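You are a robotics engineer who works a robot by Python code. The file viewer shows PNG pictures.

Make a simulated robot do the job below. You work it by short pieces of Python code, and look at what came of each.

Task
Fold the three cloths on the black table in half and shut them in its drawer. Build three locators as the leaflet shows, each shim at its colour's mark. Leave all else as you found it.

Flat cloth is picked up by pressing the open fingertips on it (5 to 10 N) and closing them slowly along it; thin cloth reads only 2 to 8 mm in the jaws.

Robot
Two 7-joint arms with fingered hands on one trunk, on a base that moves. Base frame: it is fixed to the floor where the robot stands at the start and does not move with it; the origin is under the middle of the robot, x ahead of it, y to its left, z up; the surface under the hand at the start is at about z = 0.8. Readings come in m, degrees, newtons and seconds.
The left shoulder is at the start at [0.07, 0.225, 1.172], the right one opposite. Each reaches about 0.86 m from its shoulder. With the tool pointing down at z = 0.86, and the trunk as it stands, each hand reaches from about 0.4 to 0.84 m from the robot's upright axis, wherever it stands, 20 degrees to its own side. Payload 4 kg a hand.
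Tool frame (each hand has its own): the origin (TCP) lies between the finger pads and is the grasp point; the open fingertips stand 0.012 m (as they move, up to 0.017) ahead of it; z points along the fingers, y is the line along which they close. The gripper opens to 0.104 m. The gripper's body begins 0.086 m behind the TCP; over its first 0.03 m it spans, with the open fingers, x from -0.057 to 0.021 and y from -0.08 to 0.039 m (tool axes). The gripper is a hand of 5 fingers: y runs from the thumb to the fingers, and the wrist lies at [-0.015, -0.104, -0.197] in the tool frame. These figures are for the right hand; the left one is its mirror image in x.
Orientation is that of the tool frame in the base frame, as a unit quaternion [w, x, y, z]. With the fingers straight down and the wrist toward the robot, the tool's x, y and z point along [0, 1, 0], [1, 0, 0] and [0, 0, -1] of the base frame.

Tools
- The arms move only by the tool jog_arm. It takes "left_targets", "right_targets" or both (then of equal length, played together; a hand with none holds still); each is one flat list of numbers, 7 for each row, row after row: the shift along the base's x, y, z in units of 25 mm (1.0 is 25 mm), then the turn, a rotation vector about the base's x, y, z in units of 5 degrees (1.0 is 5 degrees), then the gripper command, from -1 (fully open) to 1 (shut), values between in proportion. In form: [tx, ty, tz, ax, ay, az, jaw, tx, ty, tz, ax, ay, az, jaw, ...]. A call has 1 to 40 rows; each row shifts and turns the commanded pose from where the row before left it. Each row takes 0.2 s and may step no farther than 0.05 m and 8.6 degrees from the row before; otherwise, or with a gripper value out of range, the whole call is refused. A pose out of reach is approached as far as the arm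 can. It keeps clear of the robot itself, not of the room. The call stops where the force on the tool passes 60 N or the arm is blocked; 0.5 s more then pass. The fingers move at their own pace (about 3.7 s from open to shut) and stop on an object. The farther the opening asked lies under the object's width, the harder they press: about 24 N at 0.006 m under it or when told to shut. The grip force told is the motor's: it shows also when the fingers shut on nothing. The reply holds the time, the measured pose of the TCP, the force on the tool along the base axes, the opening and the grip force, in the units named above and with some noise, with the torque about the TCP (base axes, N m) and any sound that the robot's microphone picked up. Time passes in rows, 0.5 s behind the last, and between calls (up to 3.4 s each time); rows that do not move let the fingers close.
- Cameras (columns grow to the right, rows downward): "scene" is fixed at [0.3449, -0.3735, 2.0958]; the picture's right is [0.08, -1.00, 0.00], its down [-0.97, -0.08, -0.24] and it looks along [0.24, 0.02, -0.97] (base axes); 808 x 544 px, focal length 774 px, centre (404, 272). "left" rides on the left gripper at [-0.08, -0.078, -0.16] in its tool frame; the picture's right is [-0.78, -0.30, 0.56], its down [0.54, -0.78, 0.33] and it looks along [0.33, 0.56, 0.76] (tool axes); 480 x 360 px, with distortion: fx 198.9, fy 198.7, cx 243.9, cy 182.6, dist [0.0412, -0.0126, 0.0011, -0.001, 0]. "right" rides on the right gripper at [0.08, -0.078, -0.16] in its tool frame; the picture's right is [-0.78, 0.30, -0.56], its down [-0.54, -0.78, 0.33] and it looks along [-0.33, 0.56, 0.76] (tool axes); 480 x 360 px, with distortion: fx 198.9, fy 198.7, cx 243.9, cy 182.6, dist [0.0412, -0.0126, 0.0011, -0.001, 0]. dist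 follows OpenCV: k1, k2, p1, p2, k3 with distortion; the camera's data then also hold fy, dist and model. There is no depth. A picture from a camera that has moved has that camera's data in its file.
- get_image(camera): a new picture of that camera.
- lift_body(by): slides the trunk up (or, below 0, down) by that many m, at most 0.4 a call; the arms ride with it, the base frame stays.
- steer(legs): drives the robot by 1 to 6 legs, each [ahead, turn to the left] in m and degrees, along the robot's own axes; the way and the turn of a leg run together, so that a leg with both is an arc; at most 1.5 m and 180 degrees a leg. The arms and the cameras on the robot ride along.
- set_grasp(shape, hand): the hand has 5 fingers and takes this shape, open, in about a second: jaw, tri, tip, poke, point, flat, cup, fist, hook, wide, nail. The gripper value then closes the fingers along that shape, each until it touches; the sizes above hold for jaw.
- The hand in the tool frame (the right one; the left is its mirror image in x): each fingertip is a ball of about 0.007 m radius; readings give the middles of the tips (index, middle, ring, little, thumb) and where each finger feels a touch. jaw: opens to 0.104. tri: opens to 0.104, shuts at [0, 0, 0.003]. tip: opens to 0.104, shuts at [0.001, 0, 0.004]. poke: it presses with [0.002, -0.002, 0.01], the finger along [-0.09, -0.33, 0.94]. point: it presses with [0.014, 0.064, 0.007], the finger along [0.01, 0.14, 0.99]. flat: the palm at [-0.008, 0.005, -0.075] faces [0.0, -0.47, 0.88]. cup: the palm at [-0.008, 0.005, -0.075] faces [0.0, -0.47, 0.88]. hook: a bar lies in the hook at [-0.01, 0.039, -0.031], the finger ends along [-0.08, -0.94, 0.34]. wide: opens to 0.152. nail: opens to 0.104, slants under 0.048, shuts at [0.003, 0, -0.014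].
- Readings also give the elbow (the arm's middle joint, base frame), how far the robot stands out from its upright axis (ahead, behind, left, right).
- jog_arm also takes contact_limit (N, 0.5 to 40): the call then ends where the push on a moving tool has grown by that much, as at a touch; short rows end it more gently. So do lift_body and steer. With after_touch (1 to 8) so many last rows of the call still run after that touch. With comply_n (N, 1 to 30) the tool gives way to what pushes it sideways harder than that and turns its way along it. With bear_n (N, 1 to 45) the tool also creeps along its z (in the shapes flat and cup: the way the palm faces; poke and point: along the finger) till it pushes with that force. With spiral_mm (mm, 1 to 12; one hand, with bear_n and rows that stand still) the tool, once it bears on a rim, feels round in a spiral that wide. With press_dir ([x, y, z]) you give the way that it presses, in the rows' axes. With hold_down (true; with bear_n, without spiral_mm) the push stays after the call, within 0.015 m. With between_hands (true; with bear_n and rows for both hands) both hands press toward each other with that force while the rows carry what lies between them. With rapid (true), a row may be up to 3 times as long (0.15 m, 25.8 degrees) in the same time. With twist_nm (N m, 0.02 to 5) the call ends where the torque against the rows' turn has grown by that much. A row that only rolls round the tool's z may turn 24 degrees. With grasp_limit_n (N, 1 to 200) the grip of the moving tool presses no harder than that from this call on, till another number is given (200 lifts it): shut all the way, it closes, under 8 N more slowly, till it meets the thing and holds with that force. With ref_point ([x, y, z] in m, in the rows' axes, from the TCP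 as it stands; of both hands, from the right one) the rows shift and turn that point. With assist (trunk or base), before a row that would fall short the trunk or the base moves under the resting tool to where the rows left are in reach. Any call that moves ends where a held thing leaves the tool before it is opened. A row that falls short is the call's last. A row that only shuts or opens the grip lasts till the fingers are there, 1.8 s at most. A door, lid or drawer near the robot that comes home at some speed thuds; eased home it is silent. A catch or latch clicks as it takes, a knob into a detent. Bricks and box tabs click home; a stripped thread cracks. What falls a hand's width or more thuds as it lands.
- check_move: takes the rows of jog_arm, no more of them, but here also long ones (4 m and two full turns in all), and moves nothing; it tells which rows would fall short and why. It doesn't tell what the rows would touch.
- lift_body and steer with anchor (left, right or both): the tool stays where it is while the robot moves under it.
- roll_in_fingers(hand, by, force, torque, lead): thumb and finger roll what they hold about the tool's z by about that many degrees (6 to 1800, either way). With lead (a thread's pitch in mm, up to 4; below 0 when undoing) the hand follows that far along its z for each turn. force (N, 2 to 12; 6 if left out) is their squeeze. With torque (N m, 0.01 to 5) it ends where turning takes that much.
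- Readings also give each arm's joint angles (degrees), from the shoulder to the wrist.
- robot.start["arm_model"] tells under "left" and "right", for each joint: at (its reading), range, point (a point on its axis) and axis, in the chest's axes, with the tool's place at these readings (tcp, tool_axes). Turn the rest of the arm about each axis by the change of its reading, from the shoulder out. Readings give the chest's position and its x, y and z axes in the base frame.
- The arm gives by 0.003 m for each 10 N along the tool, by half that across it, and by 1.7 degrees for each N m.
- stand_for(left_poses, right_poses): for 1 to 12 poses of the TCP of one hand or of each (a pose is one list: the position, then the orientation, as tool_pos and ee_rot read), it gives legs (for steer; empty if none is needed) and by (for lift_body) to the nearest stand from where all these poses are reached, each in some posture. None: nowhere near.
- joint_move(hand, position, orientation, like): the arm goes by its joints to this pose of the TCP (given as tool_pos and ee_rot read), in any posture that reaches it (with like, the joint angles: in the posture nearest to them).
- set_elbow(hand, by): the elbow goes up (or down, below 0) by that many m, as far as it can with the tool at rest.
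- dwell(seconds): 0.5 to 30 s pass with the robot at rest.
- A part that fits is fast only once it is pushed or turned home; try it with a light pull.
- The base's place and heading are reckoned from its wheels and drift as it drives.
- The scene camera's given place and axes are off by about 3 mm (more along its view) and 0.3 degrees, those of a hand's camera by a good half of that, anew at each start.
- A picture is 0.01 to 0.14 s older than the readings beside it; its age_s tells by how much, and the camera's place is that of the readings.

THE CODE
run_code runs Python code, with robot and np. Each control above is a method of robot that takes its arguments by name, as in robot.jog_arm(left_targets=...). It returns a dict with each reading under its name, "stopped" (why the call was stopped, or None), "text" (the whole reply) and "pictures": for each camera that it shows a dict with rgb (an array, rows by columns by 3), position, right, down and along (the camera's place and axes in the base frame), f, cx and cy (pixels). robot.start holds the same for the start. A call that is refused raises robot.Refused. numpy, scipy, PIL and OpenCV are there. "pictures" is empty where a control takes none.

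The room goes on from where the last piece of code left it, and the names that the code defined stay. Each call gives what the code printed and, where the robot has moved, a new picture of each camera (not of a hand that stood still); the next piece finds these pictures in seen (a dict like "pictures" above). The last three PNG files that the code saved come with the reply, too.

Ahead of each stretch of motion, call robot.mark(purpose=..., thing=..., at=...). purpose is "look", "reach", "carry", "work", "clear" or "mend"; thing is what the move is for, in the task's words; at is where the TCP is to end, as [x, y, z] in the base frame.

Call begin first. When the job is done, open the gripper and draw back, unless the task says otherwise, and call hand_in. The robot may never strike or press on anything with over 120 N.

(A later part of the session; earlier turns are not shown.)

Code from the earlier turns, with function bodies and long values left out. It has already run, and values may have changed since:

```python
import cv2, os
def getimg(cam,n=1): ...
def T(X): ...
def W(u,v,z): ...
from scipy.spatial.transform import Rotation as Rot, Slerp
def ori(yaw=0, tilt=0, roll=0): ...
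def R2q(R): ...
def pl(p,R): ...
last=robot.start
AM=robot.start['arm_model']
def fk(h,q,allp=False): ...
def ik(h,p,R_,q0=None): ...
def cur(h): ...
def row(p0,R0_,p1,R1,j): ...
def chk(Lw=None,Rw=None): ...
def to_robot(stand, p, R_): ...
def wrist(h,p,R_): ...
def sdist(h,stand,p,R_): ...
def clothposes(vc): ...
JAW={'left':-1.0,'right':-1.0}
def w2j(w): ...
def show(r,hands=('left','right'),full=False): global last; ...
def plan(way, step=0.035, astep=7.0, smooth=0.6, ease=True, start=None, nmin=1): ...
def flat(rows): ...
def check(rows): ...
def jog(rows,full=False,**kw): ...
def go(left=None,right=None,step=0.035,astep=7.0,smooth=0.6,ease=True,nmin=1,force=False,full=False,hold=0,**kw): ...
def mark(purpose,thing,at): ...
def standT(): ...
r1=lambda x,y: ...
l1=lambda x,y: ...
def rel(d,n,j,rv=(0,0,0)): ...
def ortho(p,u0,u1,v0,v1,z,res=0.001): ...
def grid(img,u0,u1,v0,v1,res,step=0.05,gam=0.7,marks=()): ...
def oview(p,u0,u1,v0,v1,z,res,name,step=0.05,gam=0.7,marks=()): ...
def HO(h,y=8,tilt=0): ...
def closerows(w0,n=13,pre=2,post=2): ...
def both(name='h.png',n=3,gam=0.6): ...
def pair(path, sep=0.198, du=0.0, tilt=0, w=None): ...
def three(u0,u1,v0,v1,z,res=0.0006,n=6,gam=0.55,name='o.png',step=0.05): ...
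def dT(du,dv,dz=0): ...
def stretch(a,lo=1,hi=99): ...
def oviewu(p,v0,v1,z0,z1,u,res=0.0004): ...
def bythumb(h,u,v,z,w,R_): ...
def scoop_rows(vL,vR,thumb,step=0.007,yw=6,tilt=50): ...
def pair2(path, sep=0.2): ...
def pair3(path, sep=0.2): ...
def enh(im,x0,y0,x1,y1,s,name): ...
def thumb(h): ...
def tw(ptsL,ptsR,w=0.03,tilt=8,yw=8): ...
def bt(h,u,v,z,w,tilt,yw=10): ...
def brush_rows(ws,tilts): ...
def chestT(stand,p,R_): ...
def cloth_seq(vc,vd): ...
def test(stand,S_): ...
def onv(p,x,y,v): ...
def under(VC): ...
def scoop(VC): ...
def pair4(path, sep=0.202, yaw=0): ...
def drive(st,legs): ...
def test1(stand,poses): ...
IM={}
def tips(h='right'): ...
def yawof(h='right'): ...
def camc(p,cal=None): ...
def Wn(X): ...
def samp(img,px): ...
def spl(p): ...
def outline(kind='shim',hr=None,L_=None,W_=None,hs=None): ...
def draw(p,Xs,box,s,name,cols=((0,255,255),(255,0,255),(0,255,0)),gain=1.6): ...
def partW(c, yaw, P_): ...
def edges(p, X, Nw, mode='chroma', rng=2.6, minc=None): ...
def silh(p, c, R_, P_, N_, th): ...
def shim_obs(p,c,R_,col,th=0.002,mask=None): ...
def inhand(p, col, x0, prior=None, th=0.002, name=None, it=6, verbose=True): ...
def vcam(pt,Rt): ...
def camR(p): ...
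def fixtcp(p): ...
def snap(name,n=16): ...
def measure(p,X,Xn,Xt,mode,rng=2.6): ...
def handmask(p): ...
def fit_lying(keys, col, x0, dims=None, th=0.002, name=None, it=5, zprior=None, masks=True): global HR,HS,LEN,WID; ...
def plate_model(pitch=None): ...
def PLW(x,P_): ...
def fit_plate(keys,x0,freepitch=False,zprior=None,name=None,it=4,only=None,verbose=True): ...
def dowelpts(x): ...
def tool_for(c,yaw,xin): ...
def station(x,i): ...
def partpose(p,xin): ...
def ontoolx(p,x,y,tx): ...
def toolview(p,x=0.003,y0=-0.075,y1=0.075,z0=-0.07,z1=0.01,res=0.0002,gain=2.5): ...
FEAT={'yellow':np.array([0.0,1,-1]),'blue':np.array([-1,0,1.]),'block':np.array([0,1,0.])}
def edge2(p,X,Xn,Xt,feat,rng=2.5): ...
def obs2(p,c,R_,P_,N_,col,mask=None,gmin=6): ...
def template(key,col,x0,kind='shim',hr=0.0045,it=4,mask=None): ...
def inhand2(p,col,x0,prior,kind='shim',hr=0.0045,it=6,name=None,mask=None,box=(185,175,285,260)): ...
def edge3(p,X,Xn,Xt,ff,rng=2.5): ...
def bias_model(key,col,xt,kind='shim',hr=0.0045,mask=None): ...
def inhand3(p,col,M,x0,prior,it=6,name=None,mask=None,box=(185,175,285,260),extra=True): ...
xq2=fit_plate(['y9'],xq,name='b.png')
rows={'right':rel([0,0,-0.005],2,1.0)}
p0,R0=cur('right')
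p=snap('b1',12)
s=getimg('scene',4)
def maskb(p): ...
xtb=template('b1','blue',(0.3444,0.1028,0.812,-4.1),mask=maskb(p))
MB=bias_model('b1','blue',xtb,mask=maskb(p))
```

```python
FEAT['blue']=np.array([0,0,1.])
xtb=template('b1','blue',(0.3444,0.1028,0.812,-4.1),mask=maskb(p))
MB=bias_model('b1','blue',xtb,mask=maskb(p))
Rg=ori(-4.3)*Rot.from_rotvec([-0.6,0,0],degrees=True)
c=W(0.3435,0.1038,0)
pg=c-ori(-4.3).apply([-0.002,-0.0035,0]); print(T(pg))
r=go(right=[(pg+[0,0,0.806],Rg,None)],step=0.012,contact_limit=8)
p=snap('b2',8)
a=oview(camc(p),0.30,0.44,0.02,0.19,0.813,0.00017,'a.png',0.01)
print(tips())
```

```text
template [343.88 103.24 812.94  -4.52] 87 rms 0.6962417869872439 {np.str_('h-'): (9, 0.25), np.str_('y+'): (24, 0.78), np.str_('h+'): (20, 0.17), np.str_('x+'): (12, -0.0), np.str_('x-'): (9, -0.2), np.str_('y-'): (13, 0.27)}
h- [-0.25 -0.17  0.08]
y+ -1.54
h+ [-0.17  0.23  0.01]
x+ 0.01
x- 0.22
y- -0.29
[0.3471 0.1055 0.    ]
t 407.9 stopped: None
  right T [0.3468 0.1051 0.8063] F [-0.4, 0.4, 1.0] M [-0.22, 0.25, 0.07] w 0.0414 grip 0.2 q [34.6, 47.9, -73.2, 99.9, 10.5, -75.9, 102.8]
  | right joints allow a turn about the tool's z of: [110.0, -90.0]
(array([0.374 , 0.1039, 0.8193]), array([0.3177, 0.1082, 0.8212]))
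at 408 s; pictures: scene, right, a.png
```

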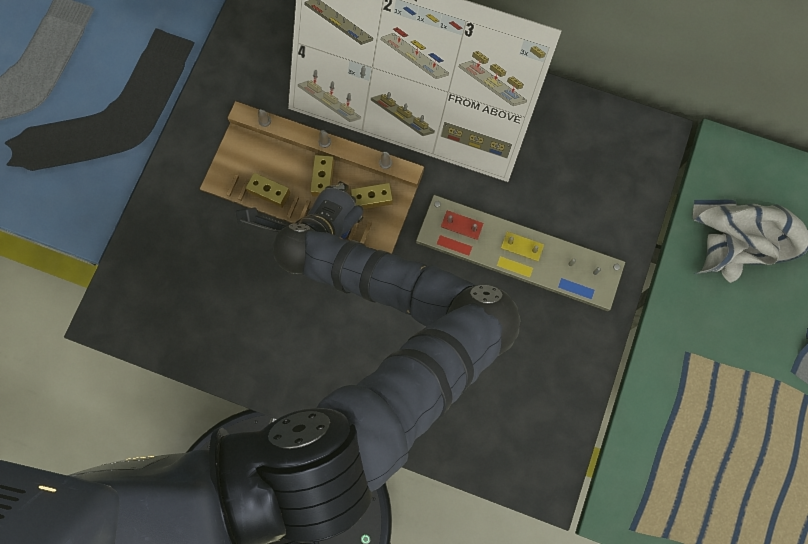

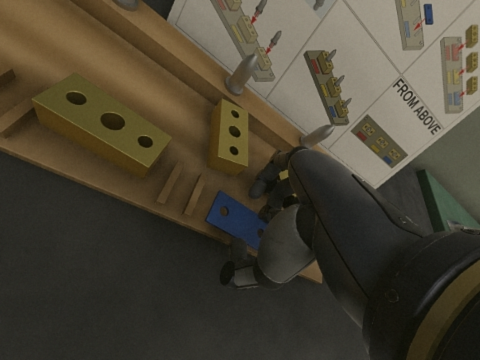

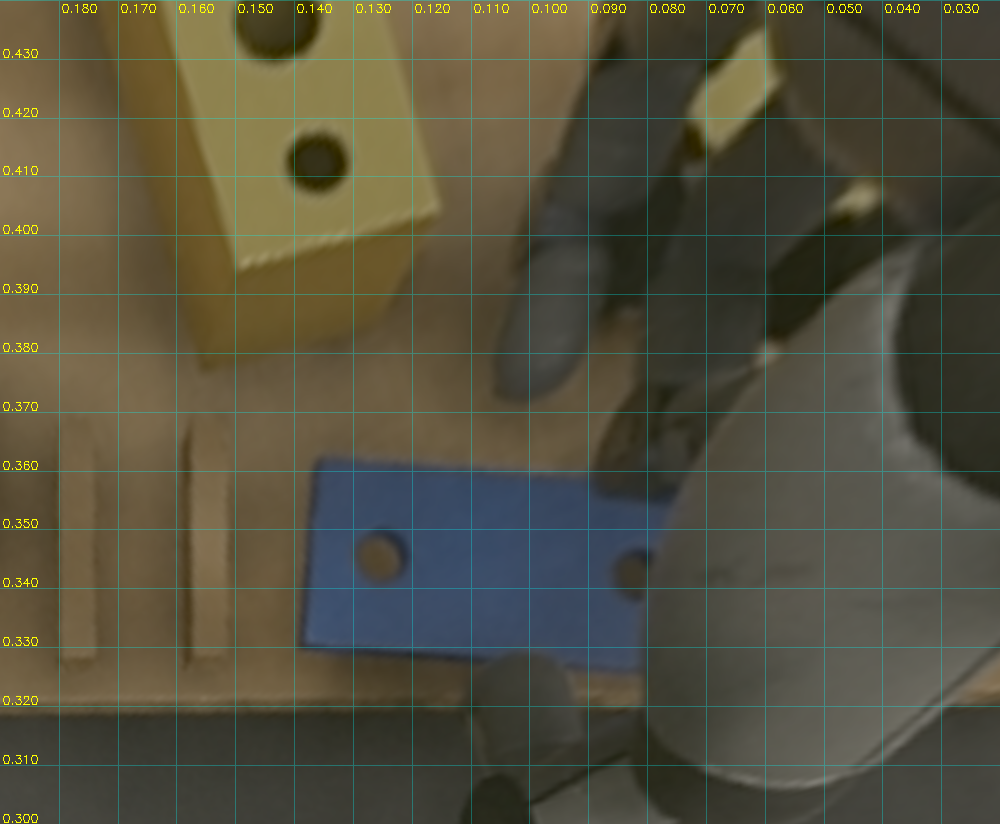

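```python
p0,R0=cur('right')
rv=R0.apply([-0.8,0,0])
r=jog({'right':rel(dT(0.0012,0.0003,-0.004),2,JAW['right'],rv)+rel([0,0,0],6,JAW['right'])},bear_n=3.5)
print(tips())
p=snap('b3',8)
a=oview(camc(p),0.30,0.44,0.02,0.19,0.813,0.00017,'a.png',0.01)
```

```text
t 409.7 stopped: None
  right T [0.3483 0.1055 0.8014] F [-1.5, -0.5, 3.4] M [-0.05, 0.02, 0.07] w 0.0414 grip 0.0 q [34.2, 47.1, -73.4, 98.8, 9.0, -75.8, 103.5]
  | left_mean force: [-0.6, -0.72, 0.06]
  | right_mean force: [-1.18, -0.12, 1.77]
  | right_touch: [[0.0045, 0.025, -0.0058], -, -, -, [-0.0021, -0.0238, -0.0076]]
  | right joints allow a turn about the tool's z of: [110.0, -90.0]
(array([0.3754, 0.1045, 0.8155]), array([0.319 , 0.1088, 0.8158]))
at 410 s; pictures: scene, right, a.png
```

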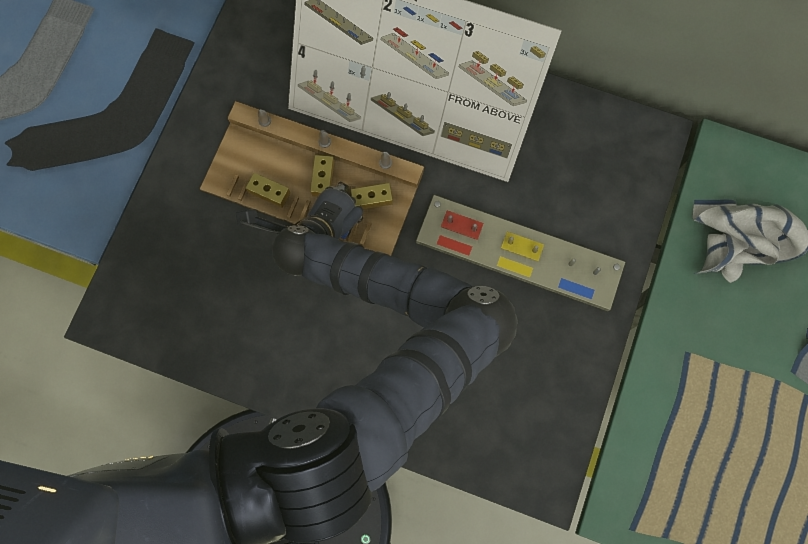

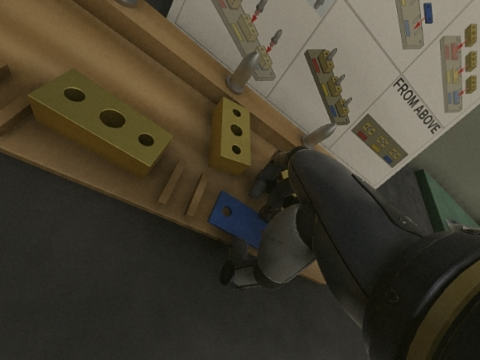

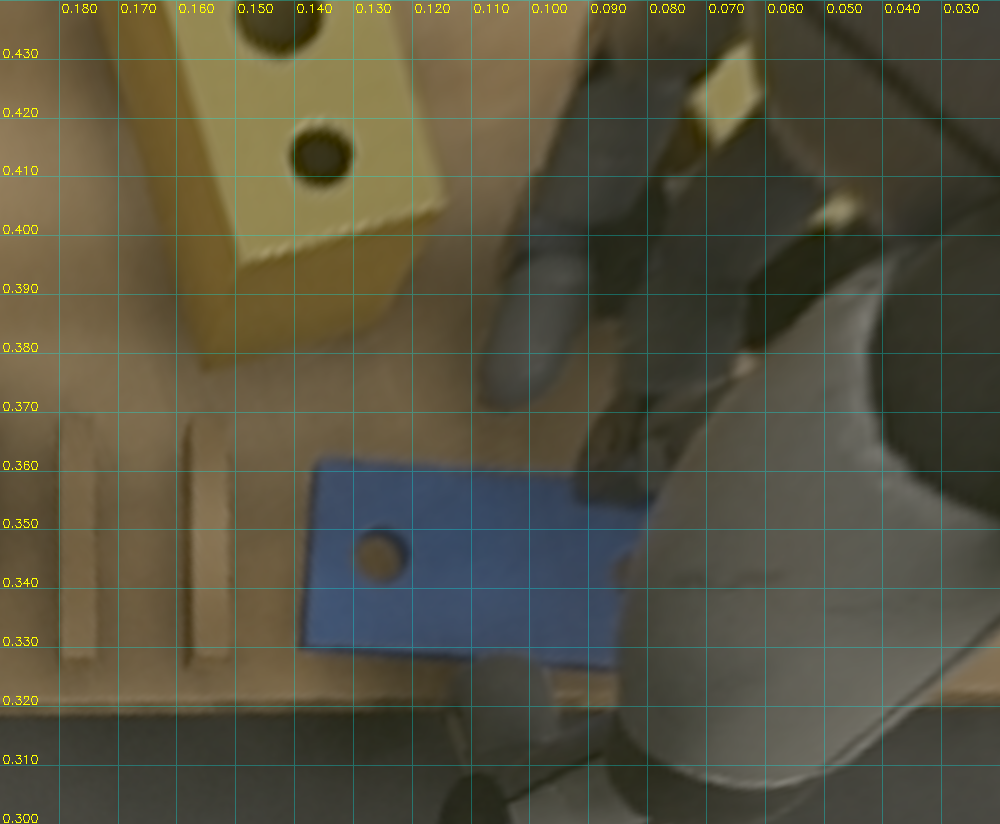

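```python
r=jog({'right':[[0]*6+[1.0]]*3},bear_n=3,grasp_limit_n=5)
print(last['right_fingertips'])
if 0.02<last['right_gripper_width']<0.04:
    mark('carry','blue shim',W(0.424,-0.33,0.815))
    r=jog({'right':rel([0,0,0.032],4,1.0)})
    print(last['right_fingertips'])
p=snap('b4',12)
enh(p,170,165,300,275,8,'a.png')
```

```text
t 411.9 stopped: None
  right T [0.3481 0.1057 0.8015] F [-0.2, -0.2, 2.9] M [-0.14, 0.04, 0.05] w 0.0269 grip 5.2 q [34.1, 47.1, -73.4, 98.8, 8.9, -75.9, 103.5]
  | left_mean force: [-0.59, -0.69, 0.1]
  | right_mean force: [-0.15, -0.19, 3.09]
  | right_touch: [[-0.0005, 0.0153, -0.0096], -, -, -, [-0.0003, -0.0169, -0.0091]]
  | right joints allow a turn about the tool's z of: [110.0, -90.0]
[[0.003, 0.02, -0.0142], [-0.0084, -0.0042, -0.0563], [-0.0248, -0.0074, -0.0632], [-0.0357, -0.0072, -0.0698], [0.0028, -0.0218, -0.0151]]
t 413.1 stopped: None
  right T [0.3478 0.1055 0.8321] F [-1.3, -0.1, 0.4] M [-0.17, 0.09, -0.01] w 0.0262 grip 5.4 q [35.3, 49.2, -71.6, 104.0, 11.3, -79.6, 101.7]
  | right_touch: [[-0.0013, 0.0148, -0.0076], -, -, -, [-0.002, -0.0171, -0.0074]]
  | right joints allow a turn about the tool's z of: [100.0, -70.0]
[[0.0028, 0.0203, -0.0138], [-0.0083, -0.0033, -0.0566], [-0.0257, -0.0047, -0.0641], [-0.0368, -0.006, -0.0695], [0.0028, -0.0218, -0.0151]]
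at 413 s; pictures: scene, right, a.png
```

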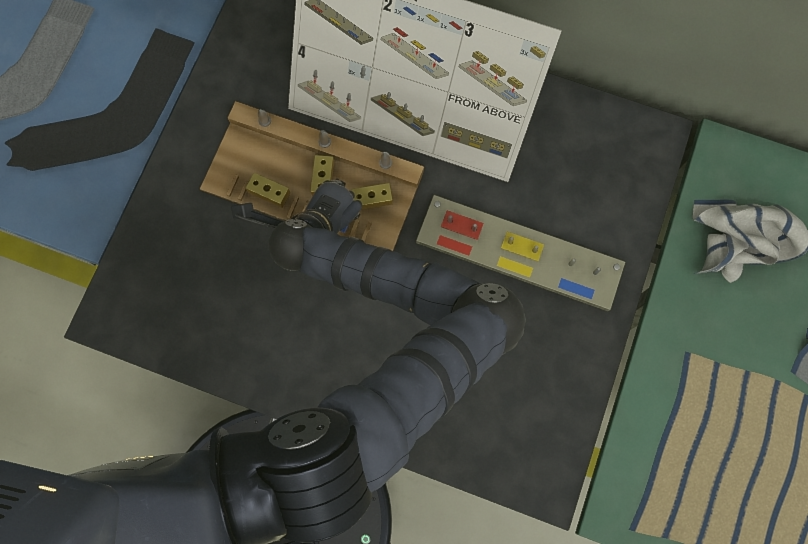

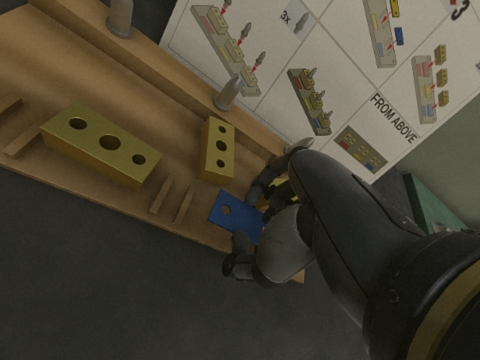

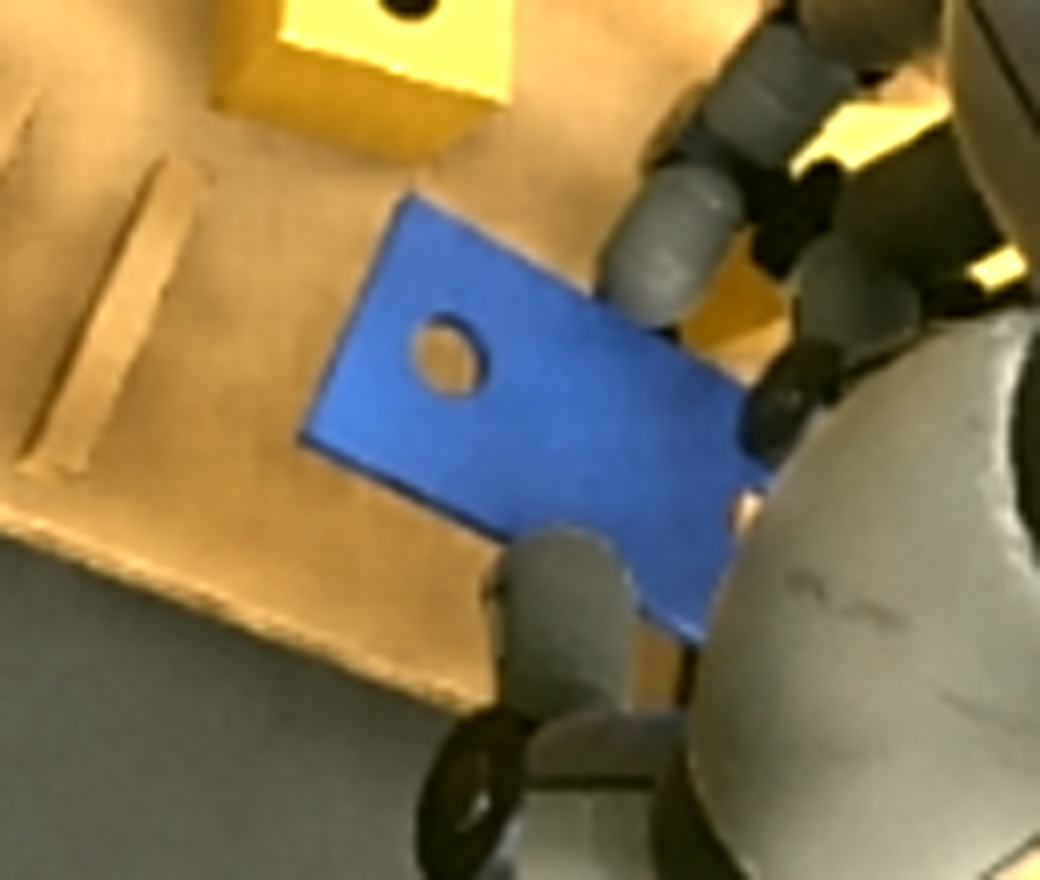

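```python
pt,Rt=IM['b3']['tcp']; xl=np.r_[Rt.inv().apply(W(*xtb[:3])-pt)*1000,(Rt.inv()*ori(xtb[3])).as_rotvec(degrees=True)]; print(xl)
_=inhand(IM['b3'],'blue',xl,prior=(xl,[5,5,0.4,2,20,5]),th=0.003,name='b.png',it=8)
xi=inhand(IM['b4'],'blue',[-2,-2,-10.7,0,0,0],prior=([0,-3,-10.7,0,0,0],[5,5,0.4,2,20,5]),th=0.003,name='a.png',it=8)
st=station(xq2,2); print(st)
pt,Rt=tool_for((st[0],st[1],0.91),0.63,xi)
p0,R0=cur('right')
way=[(W(0.35,0.08,0.875),R0,0.0),(W(0.39,-0.12,0.90),Rt,0.0),(pt,Rt,0.0)]
print(check(plan({'right':way+[(pt-[0,0,0.085],Rt,0.0)]},0.035,7,0.8)))
```

```text
[ -3.056   -4.6612 -11.45     1.5127  -0.0884   0.153 ]
in hand [ -3.    -4.39 -11.3    1.94  -1.96   0.73] +- [0.17 0.24 0.42 0.61 0.99 0.43] n 48 rms px 0.26
in hand [ -2.87  -1.5  -10.56   2.39  -7.38   0.29] +- [0.16 0.26 0.42 0.79 1.29 0.46] n 48 rms px 0.32
[ 0.4211 -0.3305  0.8184]
every row is in reach
at 413 s; pictures: scene, b.png, a.png
```

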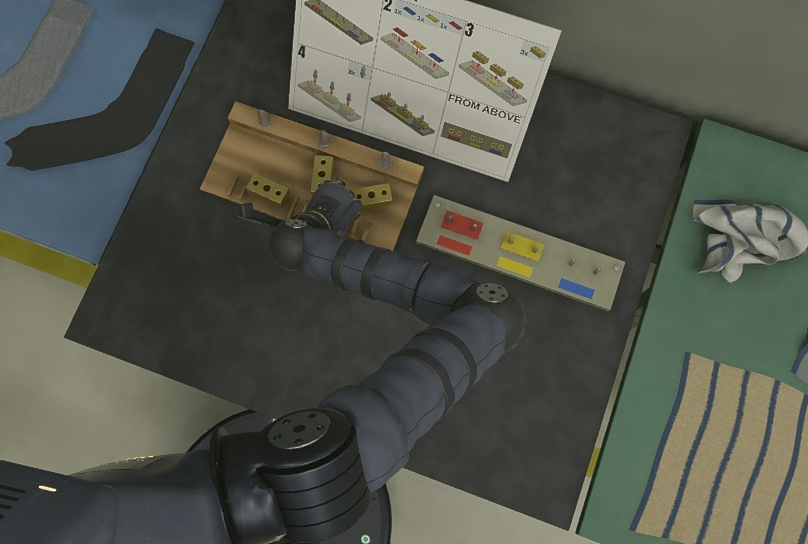

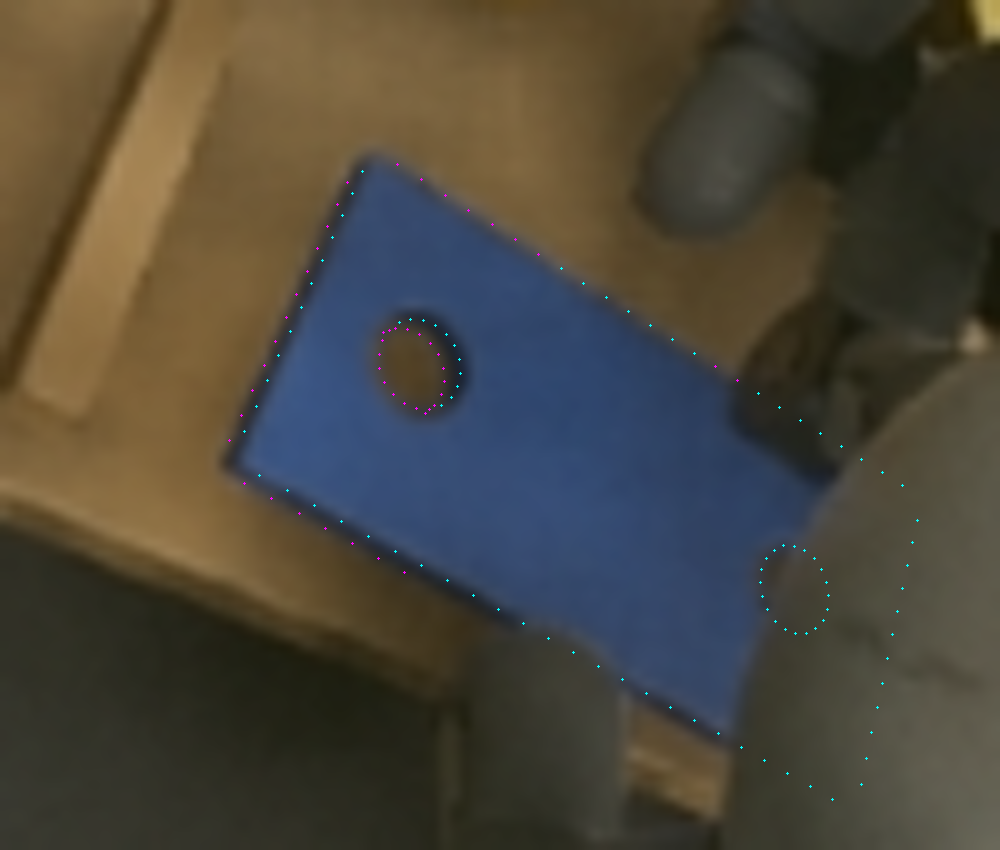

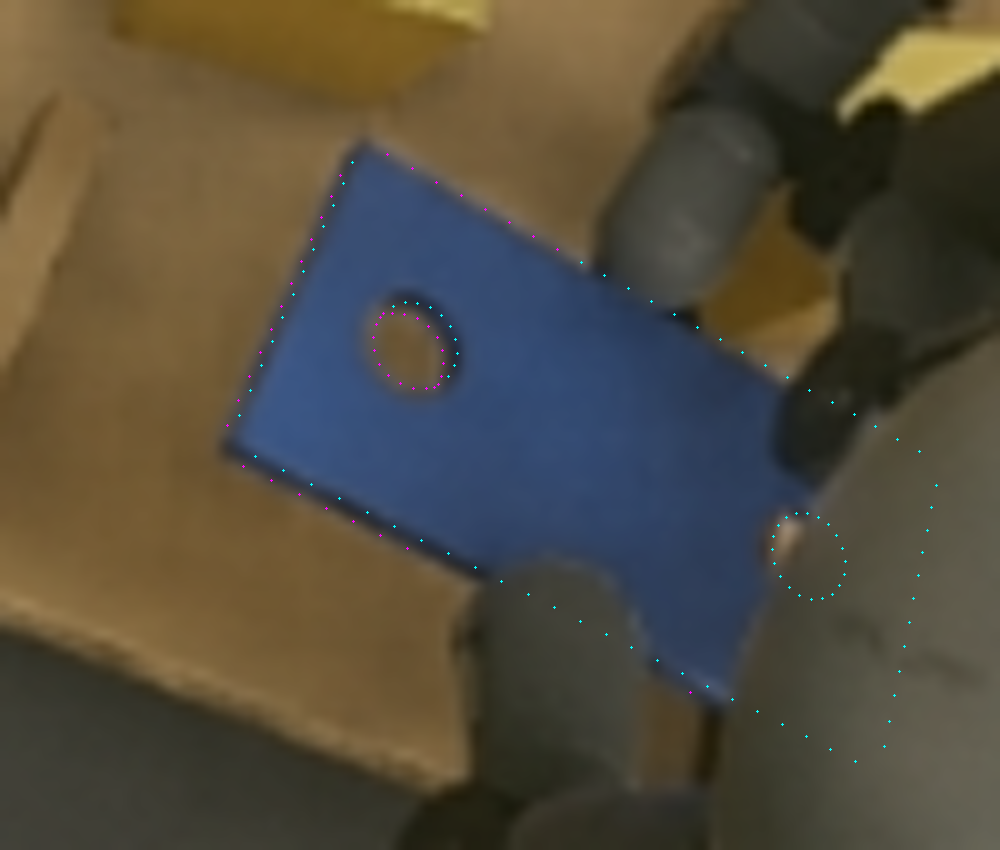

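```python
xin=np.array([-2.8,-1.9,-11.0,2,-5.5,-0.2])
pt,Rt=tool_for((st[0],st[1],0.905),0.63,xin)
r=go(right=[(W(0.35,0.08,0.875),R0,0.0),(W(0.39,-0.12,0.90),Rt,0.0),(pt,Rt,0.0)],step=0.035,smooth=0.8,hold=1)
p=snap('b5',16)
xi=inhand(p,'blue',xin,prior=([0,-3,-11,0,0,0],[5,5,0.4,2,20,5]),th=0.003,name='a.png',it=8)
xq3=fit_plate(['b5'],xq2,name='b.png')
print(station(xq3,2))
enh(p,180,205,240,255,16,'c.png')
```

```text
t 416.6 stopped: None
  right T [ 0.4239 -0.3269  0.8942] F [-0.4, 0.5, -0.5] M [-0.23, 0.14, -0.07] w 0.0262 grip 4.9 q [56.5, 101.1, -110.0, 84.9, -24.5, -0.9, 140.8]
  | right_touch: [[-0.0013, 0.0156, -0.0078], -, -, -, [-0.0017, -0.0174, -0.0071]]
  | right joints allow a turn about the tool's z of: [0.0, 0.0]
in hand [ -2.29  -1.6  -10.87   3.18  -5.96  -0.5 ] +- [0.16 0.21 0.42 0.7  1.1  0.44] n 49 rms px 0.2
plate [ 418.03 -112.52  818.37    0.62] +- [0.13 0.12 0.39 0.03] n [87] rms 0.24
[ 0.4204 -0.3308  0.8184]
at 417 s; pictures: scene, right, a.png, b.png, c.png
```

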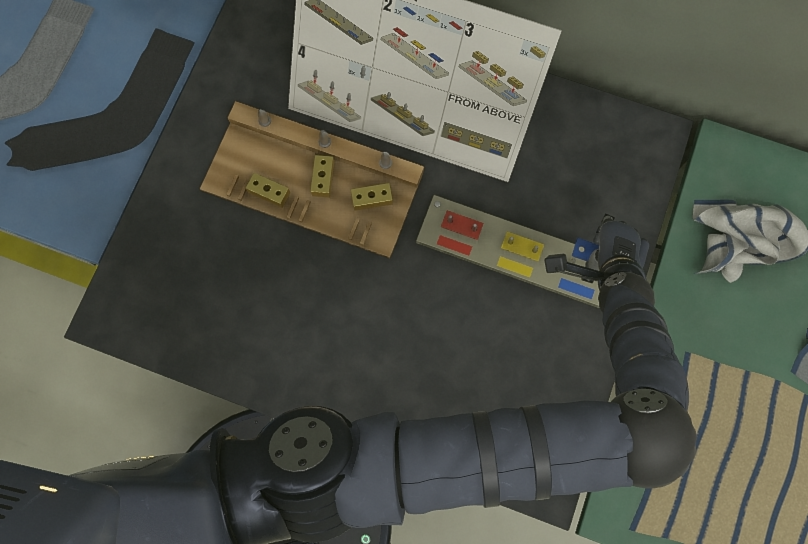

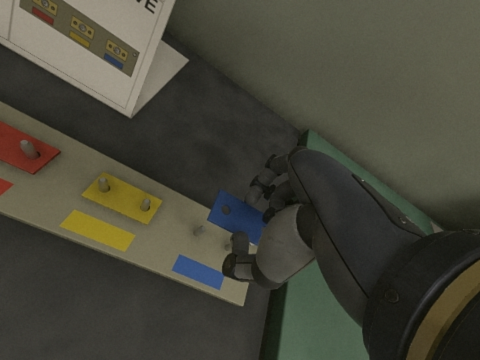

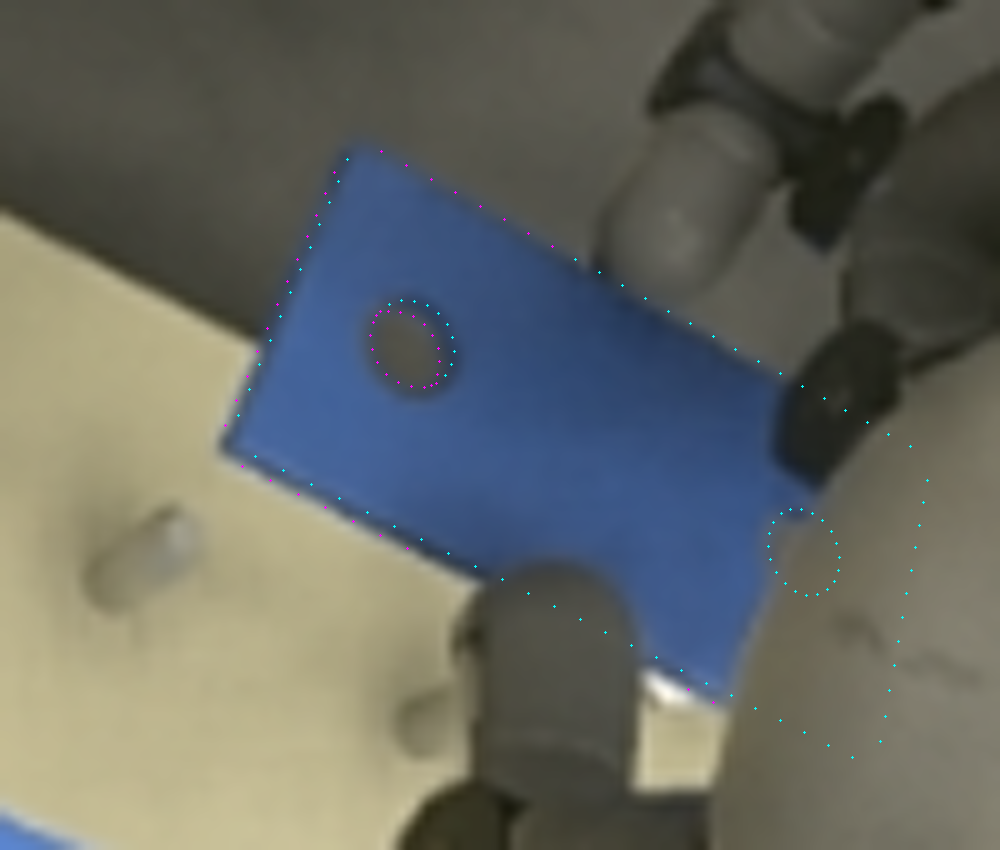

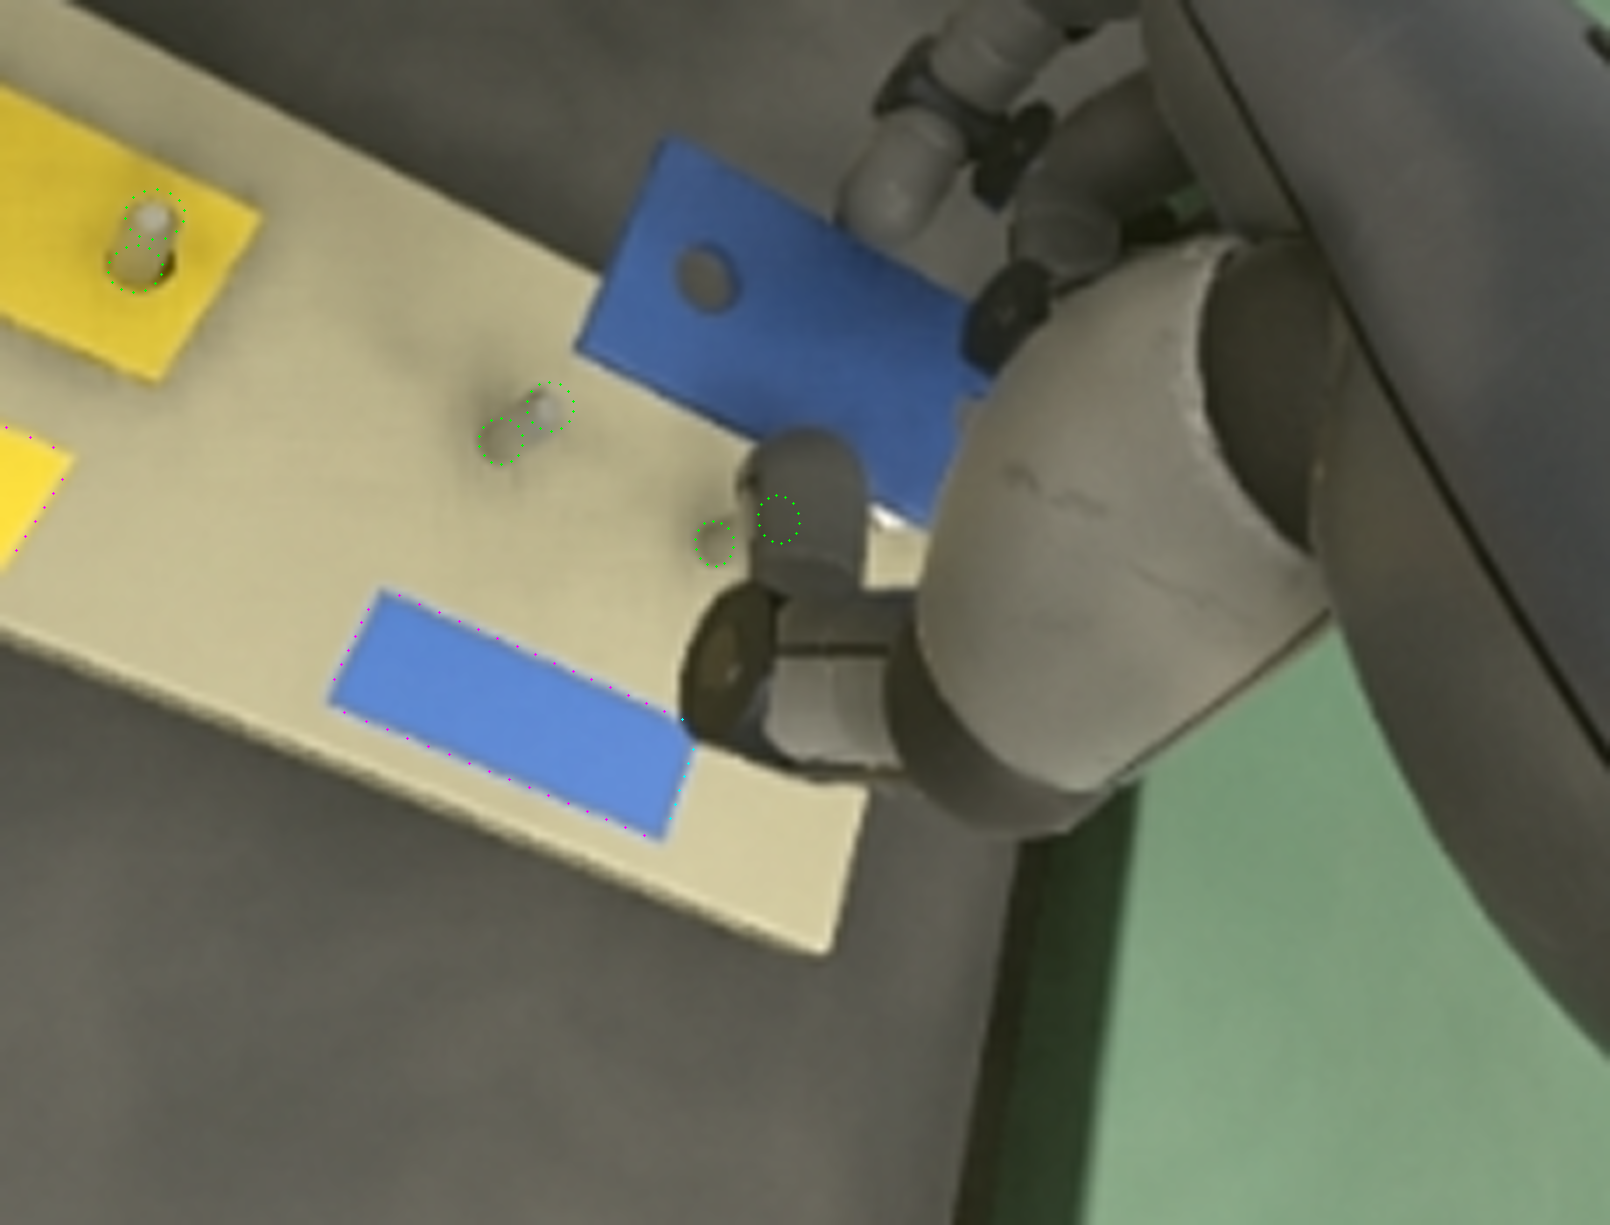

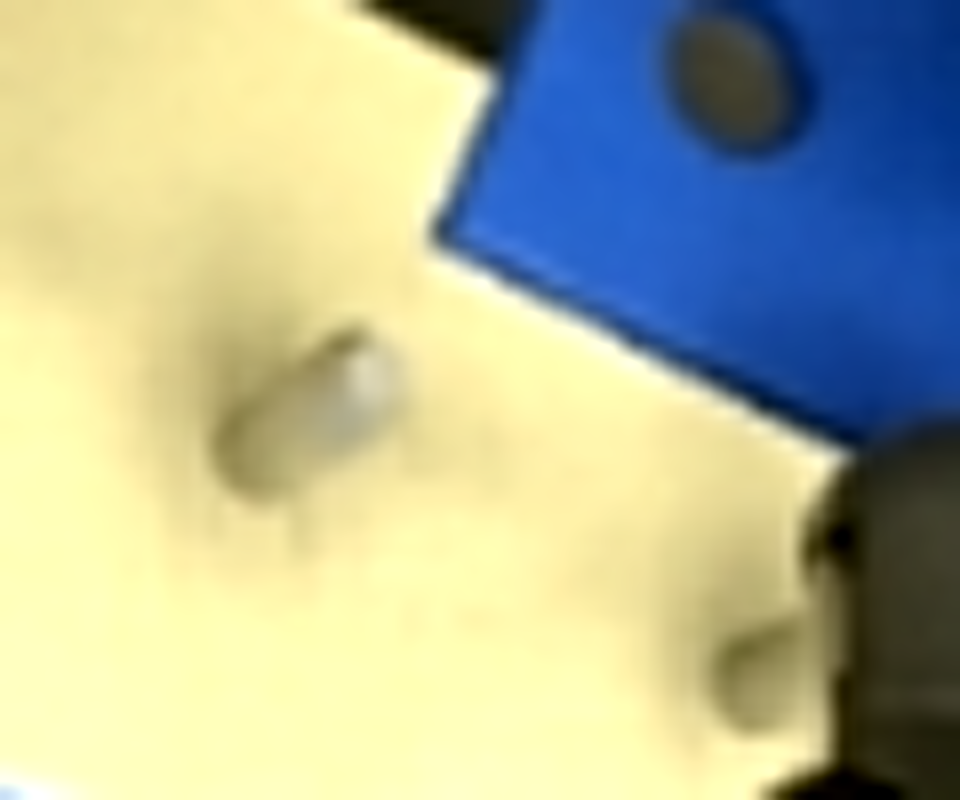

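```python
xin=np.array([-2.5,-1.8,-11.0,2.5,-5.5,-0.3])
st=station(xq3,2)
pt,Rt=tool_for((st[0],st[1],0.852),0.63,xin)
print(check(plan({'right':[(pt,Rt,0.0),(pt-[0,0,0.028],Rt,0.0)]},0.01,7,0)))
r=go(right=[(pt,Rt,0.0)],step=0.02,hold=1)
p=snap('b6',16)
xi=inhand(p,'blue',xin,prior=([0,-3,-11,0,0,0],[5,5,0.4,2,20,5]),th=0.003,name='a.png',it=8)
print(partpose(p,xi))
xq4=fit_plate(['b6'],xq3); print(station(xq4,2))
draw(p,[dowelpts(xq4)],(190,185,280,255),12,'c.png');
```

```text
right hand would fall short: row 6, 7, 8, 10 (row 6: joint 3, 7 at its end (1 is at the shoulder); short by 0.007 m and 0.0 degrees; another posture of the arm reaches the last pose; with assist the robot looks for a place from which the rows are in reach)
NOT MOVED right hand would fall short: row 5 (row 5: joint 3, 7 at its end (1 is at the shoulder); short by 0.007 m and 0.0 degrees; another posture of the arm reaches the last pose; with assist the robot looks for a place from which the rows are in reach)
Traceback (most recent call last):
  File "code178", line 5, in <module>
    r=go(right=[(pt,Rt,0.0)],step=0.02,hold=1)
  File "code9", line 59, in go
    print('NOT MOVED',c); raise RuntimeError('reach')
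                          ^^^^^^^^^^^^^^^^^^^^^^^^^^^
RuntimeError: reach
at 417 s; pictures: scene
```

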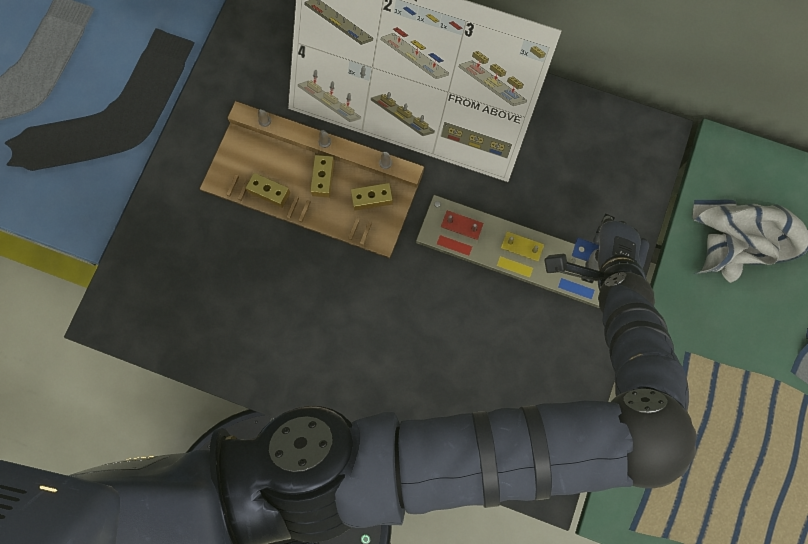

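```python
def chest():
    return np.array(last['chest position']),Rot.from_matrix(np.array(last['chest axes']).T)
def tochest(p,R_,dz=0):
    c,Rc=chest(); return Rc.inv().apply(np.array(p)-c-[0,0,dz]),Rc.inv()*R_
def selfmotion(p,R_,q0,dz=0,n=60,step=4):
    pc,Rc=tochest(p,R_,dz); Rt=Rc.as_matrix(); rng=np.array(AM['right']['range'])
    def err(q):
        a,b=fk('right',q); return np.r_[(a-pc)*100,Rot.from_matrix(b@Rt.T).as_rotvec()*20]
    def J(q):
        e=err(q); return e,np.stack([(err(q+np.eye(7)[i]*0.01)-e)/0.01 for i in range(7)],1)
    def corr(q):
        for k in range(8):
            e,Jm=J(q)
            if np.linalg.norm(e)<1e-3: break
            q=q-np.linalg.pinv(Jm,1e-4)@e
        return q
    q0=corr(np.array(q0,float)); out=[]
    for sg in (1,-1):
        q=q0.copy(); d=None; L=[]
        for i in range(n):
            e,Jm=J(q); nv=np.linalg.svd(Jm)[2][-1]
            if d is None: d=nv*sg*np.sign(nv[np.argmax(abs(nv))])
            if nv@d<0: nv=-nv
            d=nv; q=corr(q+nv*step)
            if (q<rng[:,0]).any() or (q>rng[:,1]).any(): break
            L.append(q.copy())
        out.append(L)
    return out[1][::-1]+[q0]+out[0]
def elbow(q):
    c,Rc=chest(); return T(c+Rc.apply(fk('right',q,True)[2][3]))
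qn=last['right_joint angles']; p0,R0=cur('right')
for nm,(pp,RR) in {'now':(p0,R0),'low':(pt-[0,0,0.028],Rt)}.items():
    pc,Rc=tochest(pp,RR); q,e1,e2=ik('right',pc,Rc,qn)
    print(nm,q.round(0),e1,e2)
    for q in selfmotion(pp,RR,q)[::5]: print('  ',q.round(0),elbow(q).round(3))
```

```text
now [  57.  101. -111.   85.  -25.   -1.  141.] 3.150233110284876e-05 2.106211285641579e-05
   [ 135.  128. -139.   85.   68.  -39.    5.] [ 0.011 -0.37   1.159]
   [ 123.  120. -141.   85.   73.  -28.   12.] [ 0.029 -0.386  1.208]
   [ 109.  113. -140.   85.   78.  -19.   18.] [ 0.053 -0.391  1.253]
   [  94.  107. -134.   85.   81.  -11.   24.] [ 0.077 -0.387  1.285]
   [  79.  104. -126.   85.   80.   -5.   30.] [ 0.095 -0.381  1.305]
   [  68.  102. -118.   85.   72.   -2.   41.] [ 0.105 -0.376  1.316]
   [  63.  102. -115.   85.   59.   -1.   55.] [ 0.109 -0.374  1.319]
   [  62.  101. -114.   85.   45.   -1.   70.] [ 0.11  -0.374  1.32 ]
   [  60.  101. -113.   85.   32.   -1.   84.] [ 0.111 -0.373  1.321]
   [  60.  101. -112.   85.   18.   -1.   98.] [ 0.112 -0.373  1.322]
   [  59.  101. -112.   85.    3.   -1.  112.] [ 0.113 -0.372  1.322]
   [  58.  101. -111.   85.  -11.   -1.  127.] [ 0.113 -0.372  1.323]
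   [  57.  101. -111.   85.  -25.   -1.  141.] [ 0.114 -0.372  1.323]
   [  56.  101. -110.   85.  -39.   -1.  155.] [ 0.115 -0.371  1.324]
   [  55.  101. -109.   85.  -52.   -1.  169.] [ 0.116 -0.371  1.325]
low [-49.  77.  -1.  73. -30.  -0. 136.] 0.004199733373589733 0.0006683911516871603
   [-27.  41.  36.  73.  62. -39. -11.] [ 0.013 -0.318  1.083]
   [-34.  50.  28.  73.  70. -30.  -4.] [ 0.024 -0.347  1.124]
   [-41.  59.  19.  73.  77. -20.   4.] [ 0.046 -0.366  1.167]
   [-47.  68.  10.  73.  83.  -9.  11.] [ 0.076 -0.373  1.208]
   [-49.  75.   2.  73.  82.  -1.  22.] [ 0.104 -0.369  1.236]
   [-49.  76.   0.  73.  69.  -0.  37.] [ 0.107 -0.368  1.239]
   [-49.  77.  -0.  73.  55.  -0.  51.] [ 0.108 -0.368  1.239]
   [-49.  77.  -0.  73.  41.  -0.  65.] [ 0.108 -0.368  1.24 ]
   [-49.  77.  -0.  73.  26.  -0.  79.] [ 0.109 -0.368  1.24 ]
   [-49.  77.  -0.  73.  12.  -0.  94.] [ 0.109 -0.368  1.24 ]
   [-49.  77.  -0.  73.  -2.  -0. 108.] [ 0.109 -0.368  1.24 ]
   [-49.  77.  -0.  73. -16.  -0. 122.] [ 0.109 -0.368  1.24 ]
   [-49.  77.  -1.  73. -30.  -0. 136.] [ 0.109 -0.367  1.241]
   [-49.  77.  -1.  73. -44.  -0. 150.] [ 0.11  -0.367  1.241]
   [-49.  77.  -1.  73. -58.  -0. 165.] [ 0.11  -0.367  1.241]
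at 417 s; pictures: none, as the robot has not moved
```

```python
r=robot.set_elbow(hand='right',by=-0.10); show(r,('right',))
print(last['right_elbow'])
print(check(plan({'right':[(pt,Rt,0.0),(pt-[0,0,0.028],Rt,0.0)]},0.01,7,0)))
```

```text
t 419.5 stopped: None
  right T [ 0.4241 -0.3265  0.8945] F [-0.1, 0.6, 0.1] M [-0.19, 0.24, -0.14] w 0.0262 grip 5.6 q [57.5, 101.2, -110.6, 85.0, -14.0, -1.0, 130.0]
  | right_touch: [[-0.0009, 0.0148, -0.0078], -, -, -, [-0.0022, -0.0166, -0.0083]]
  | right hand out of reach, approached as far as the arm can: row 1
[0.39, -0.603, 1.324]
every row is in reach
at 419 s; pictures: scene
```

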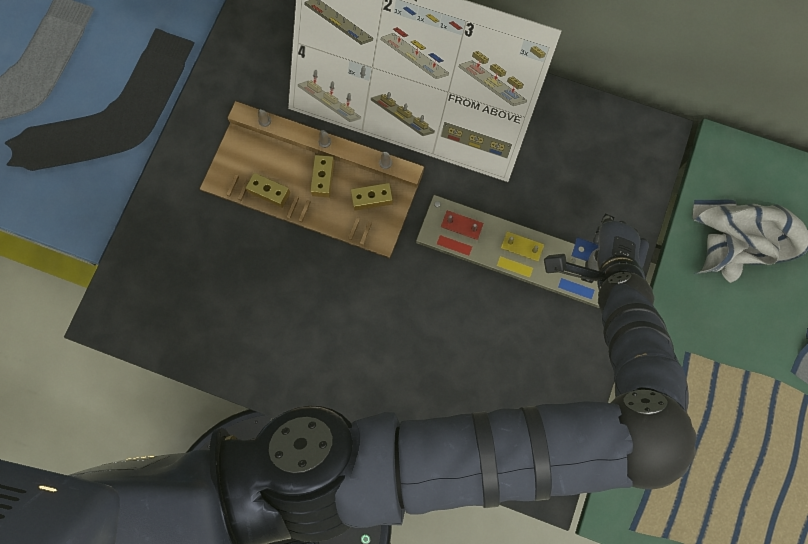

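```python
r=go(right=[(pt+[0,0,0.001],Rt,0.0)],step=0.01,hold=1)
p=snap('b6',16)
xi=inhand(p,'blue',xin,prior=([0,-3,-11,0,0,0],[5,5,0.4,2,20,5]),th=0.003,name='a.png',it=8)
print(partpose(p,xi))
xq4=fit_plate(['b6'],xq3); print(station(xq4,2))
draw(p,[dowelpts(xq4)],(190,185,280,255),12,'c.png');
p0,R0=cur('right')
print(check(plan({'right':[(p0-[0,0,0.028],R0,0.0)]},0.003,7,0)))
```

```text
t 424.6 stopped: None
  right T [ 0.4232 -0.3275  0.8422] F [-0.7, -0.6, 0.8] M [-0.1, 0.03, 0.08] w 0.026 grip 5.8 q [83.9, 94.3, -144.3, 77.7, 101.0, 8.2, 17.3]
  | right_touch: [[-0.001, 0.0147, -0.0067], -, -, -, [-0.0015, -0.0167, -0.0064]]
  | right joints allow a turn about the tool's z of: [0.0, 0.0]
in hand [ -2.48  -1.68 -10.97   1.82  -7.38  -1.18] +- [0.15 0.21 0.38 0.75 1.04 0.38] n 48 rms px 0.18
(array([ 421.77, -330.43,  852.92]), 1.5, array([ 1.1, -1.8]))
plate [ 418.41 -112.17  816.72    0.61] +- [0.14 0.17 0.44 0.04] n [69] rms 0.3
[ 0.4207 -0.3305  0.8167]
every row is in reach
at 425 s; pictures: scene, right, a.png, c.png
```

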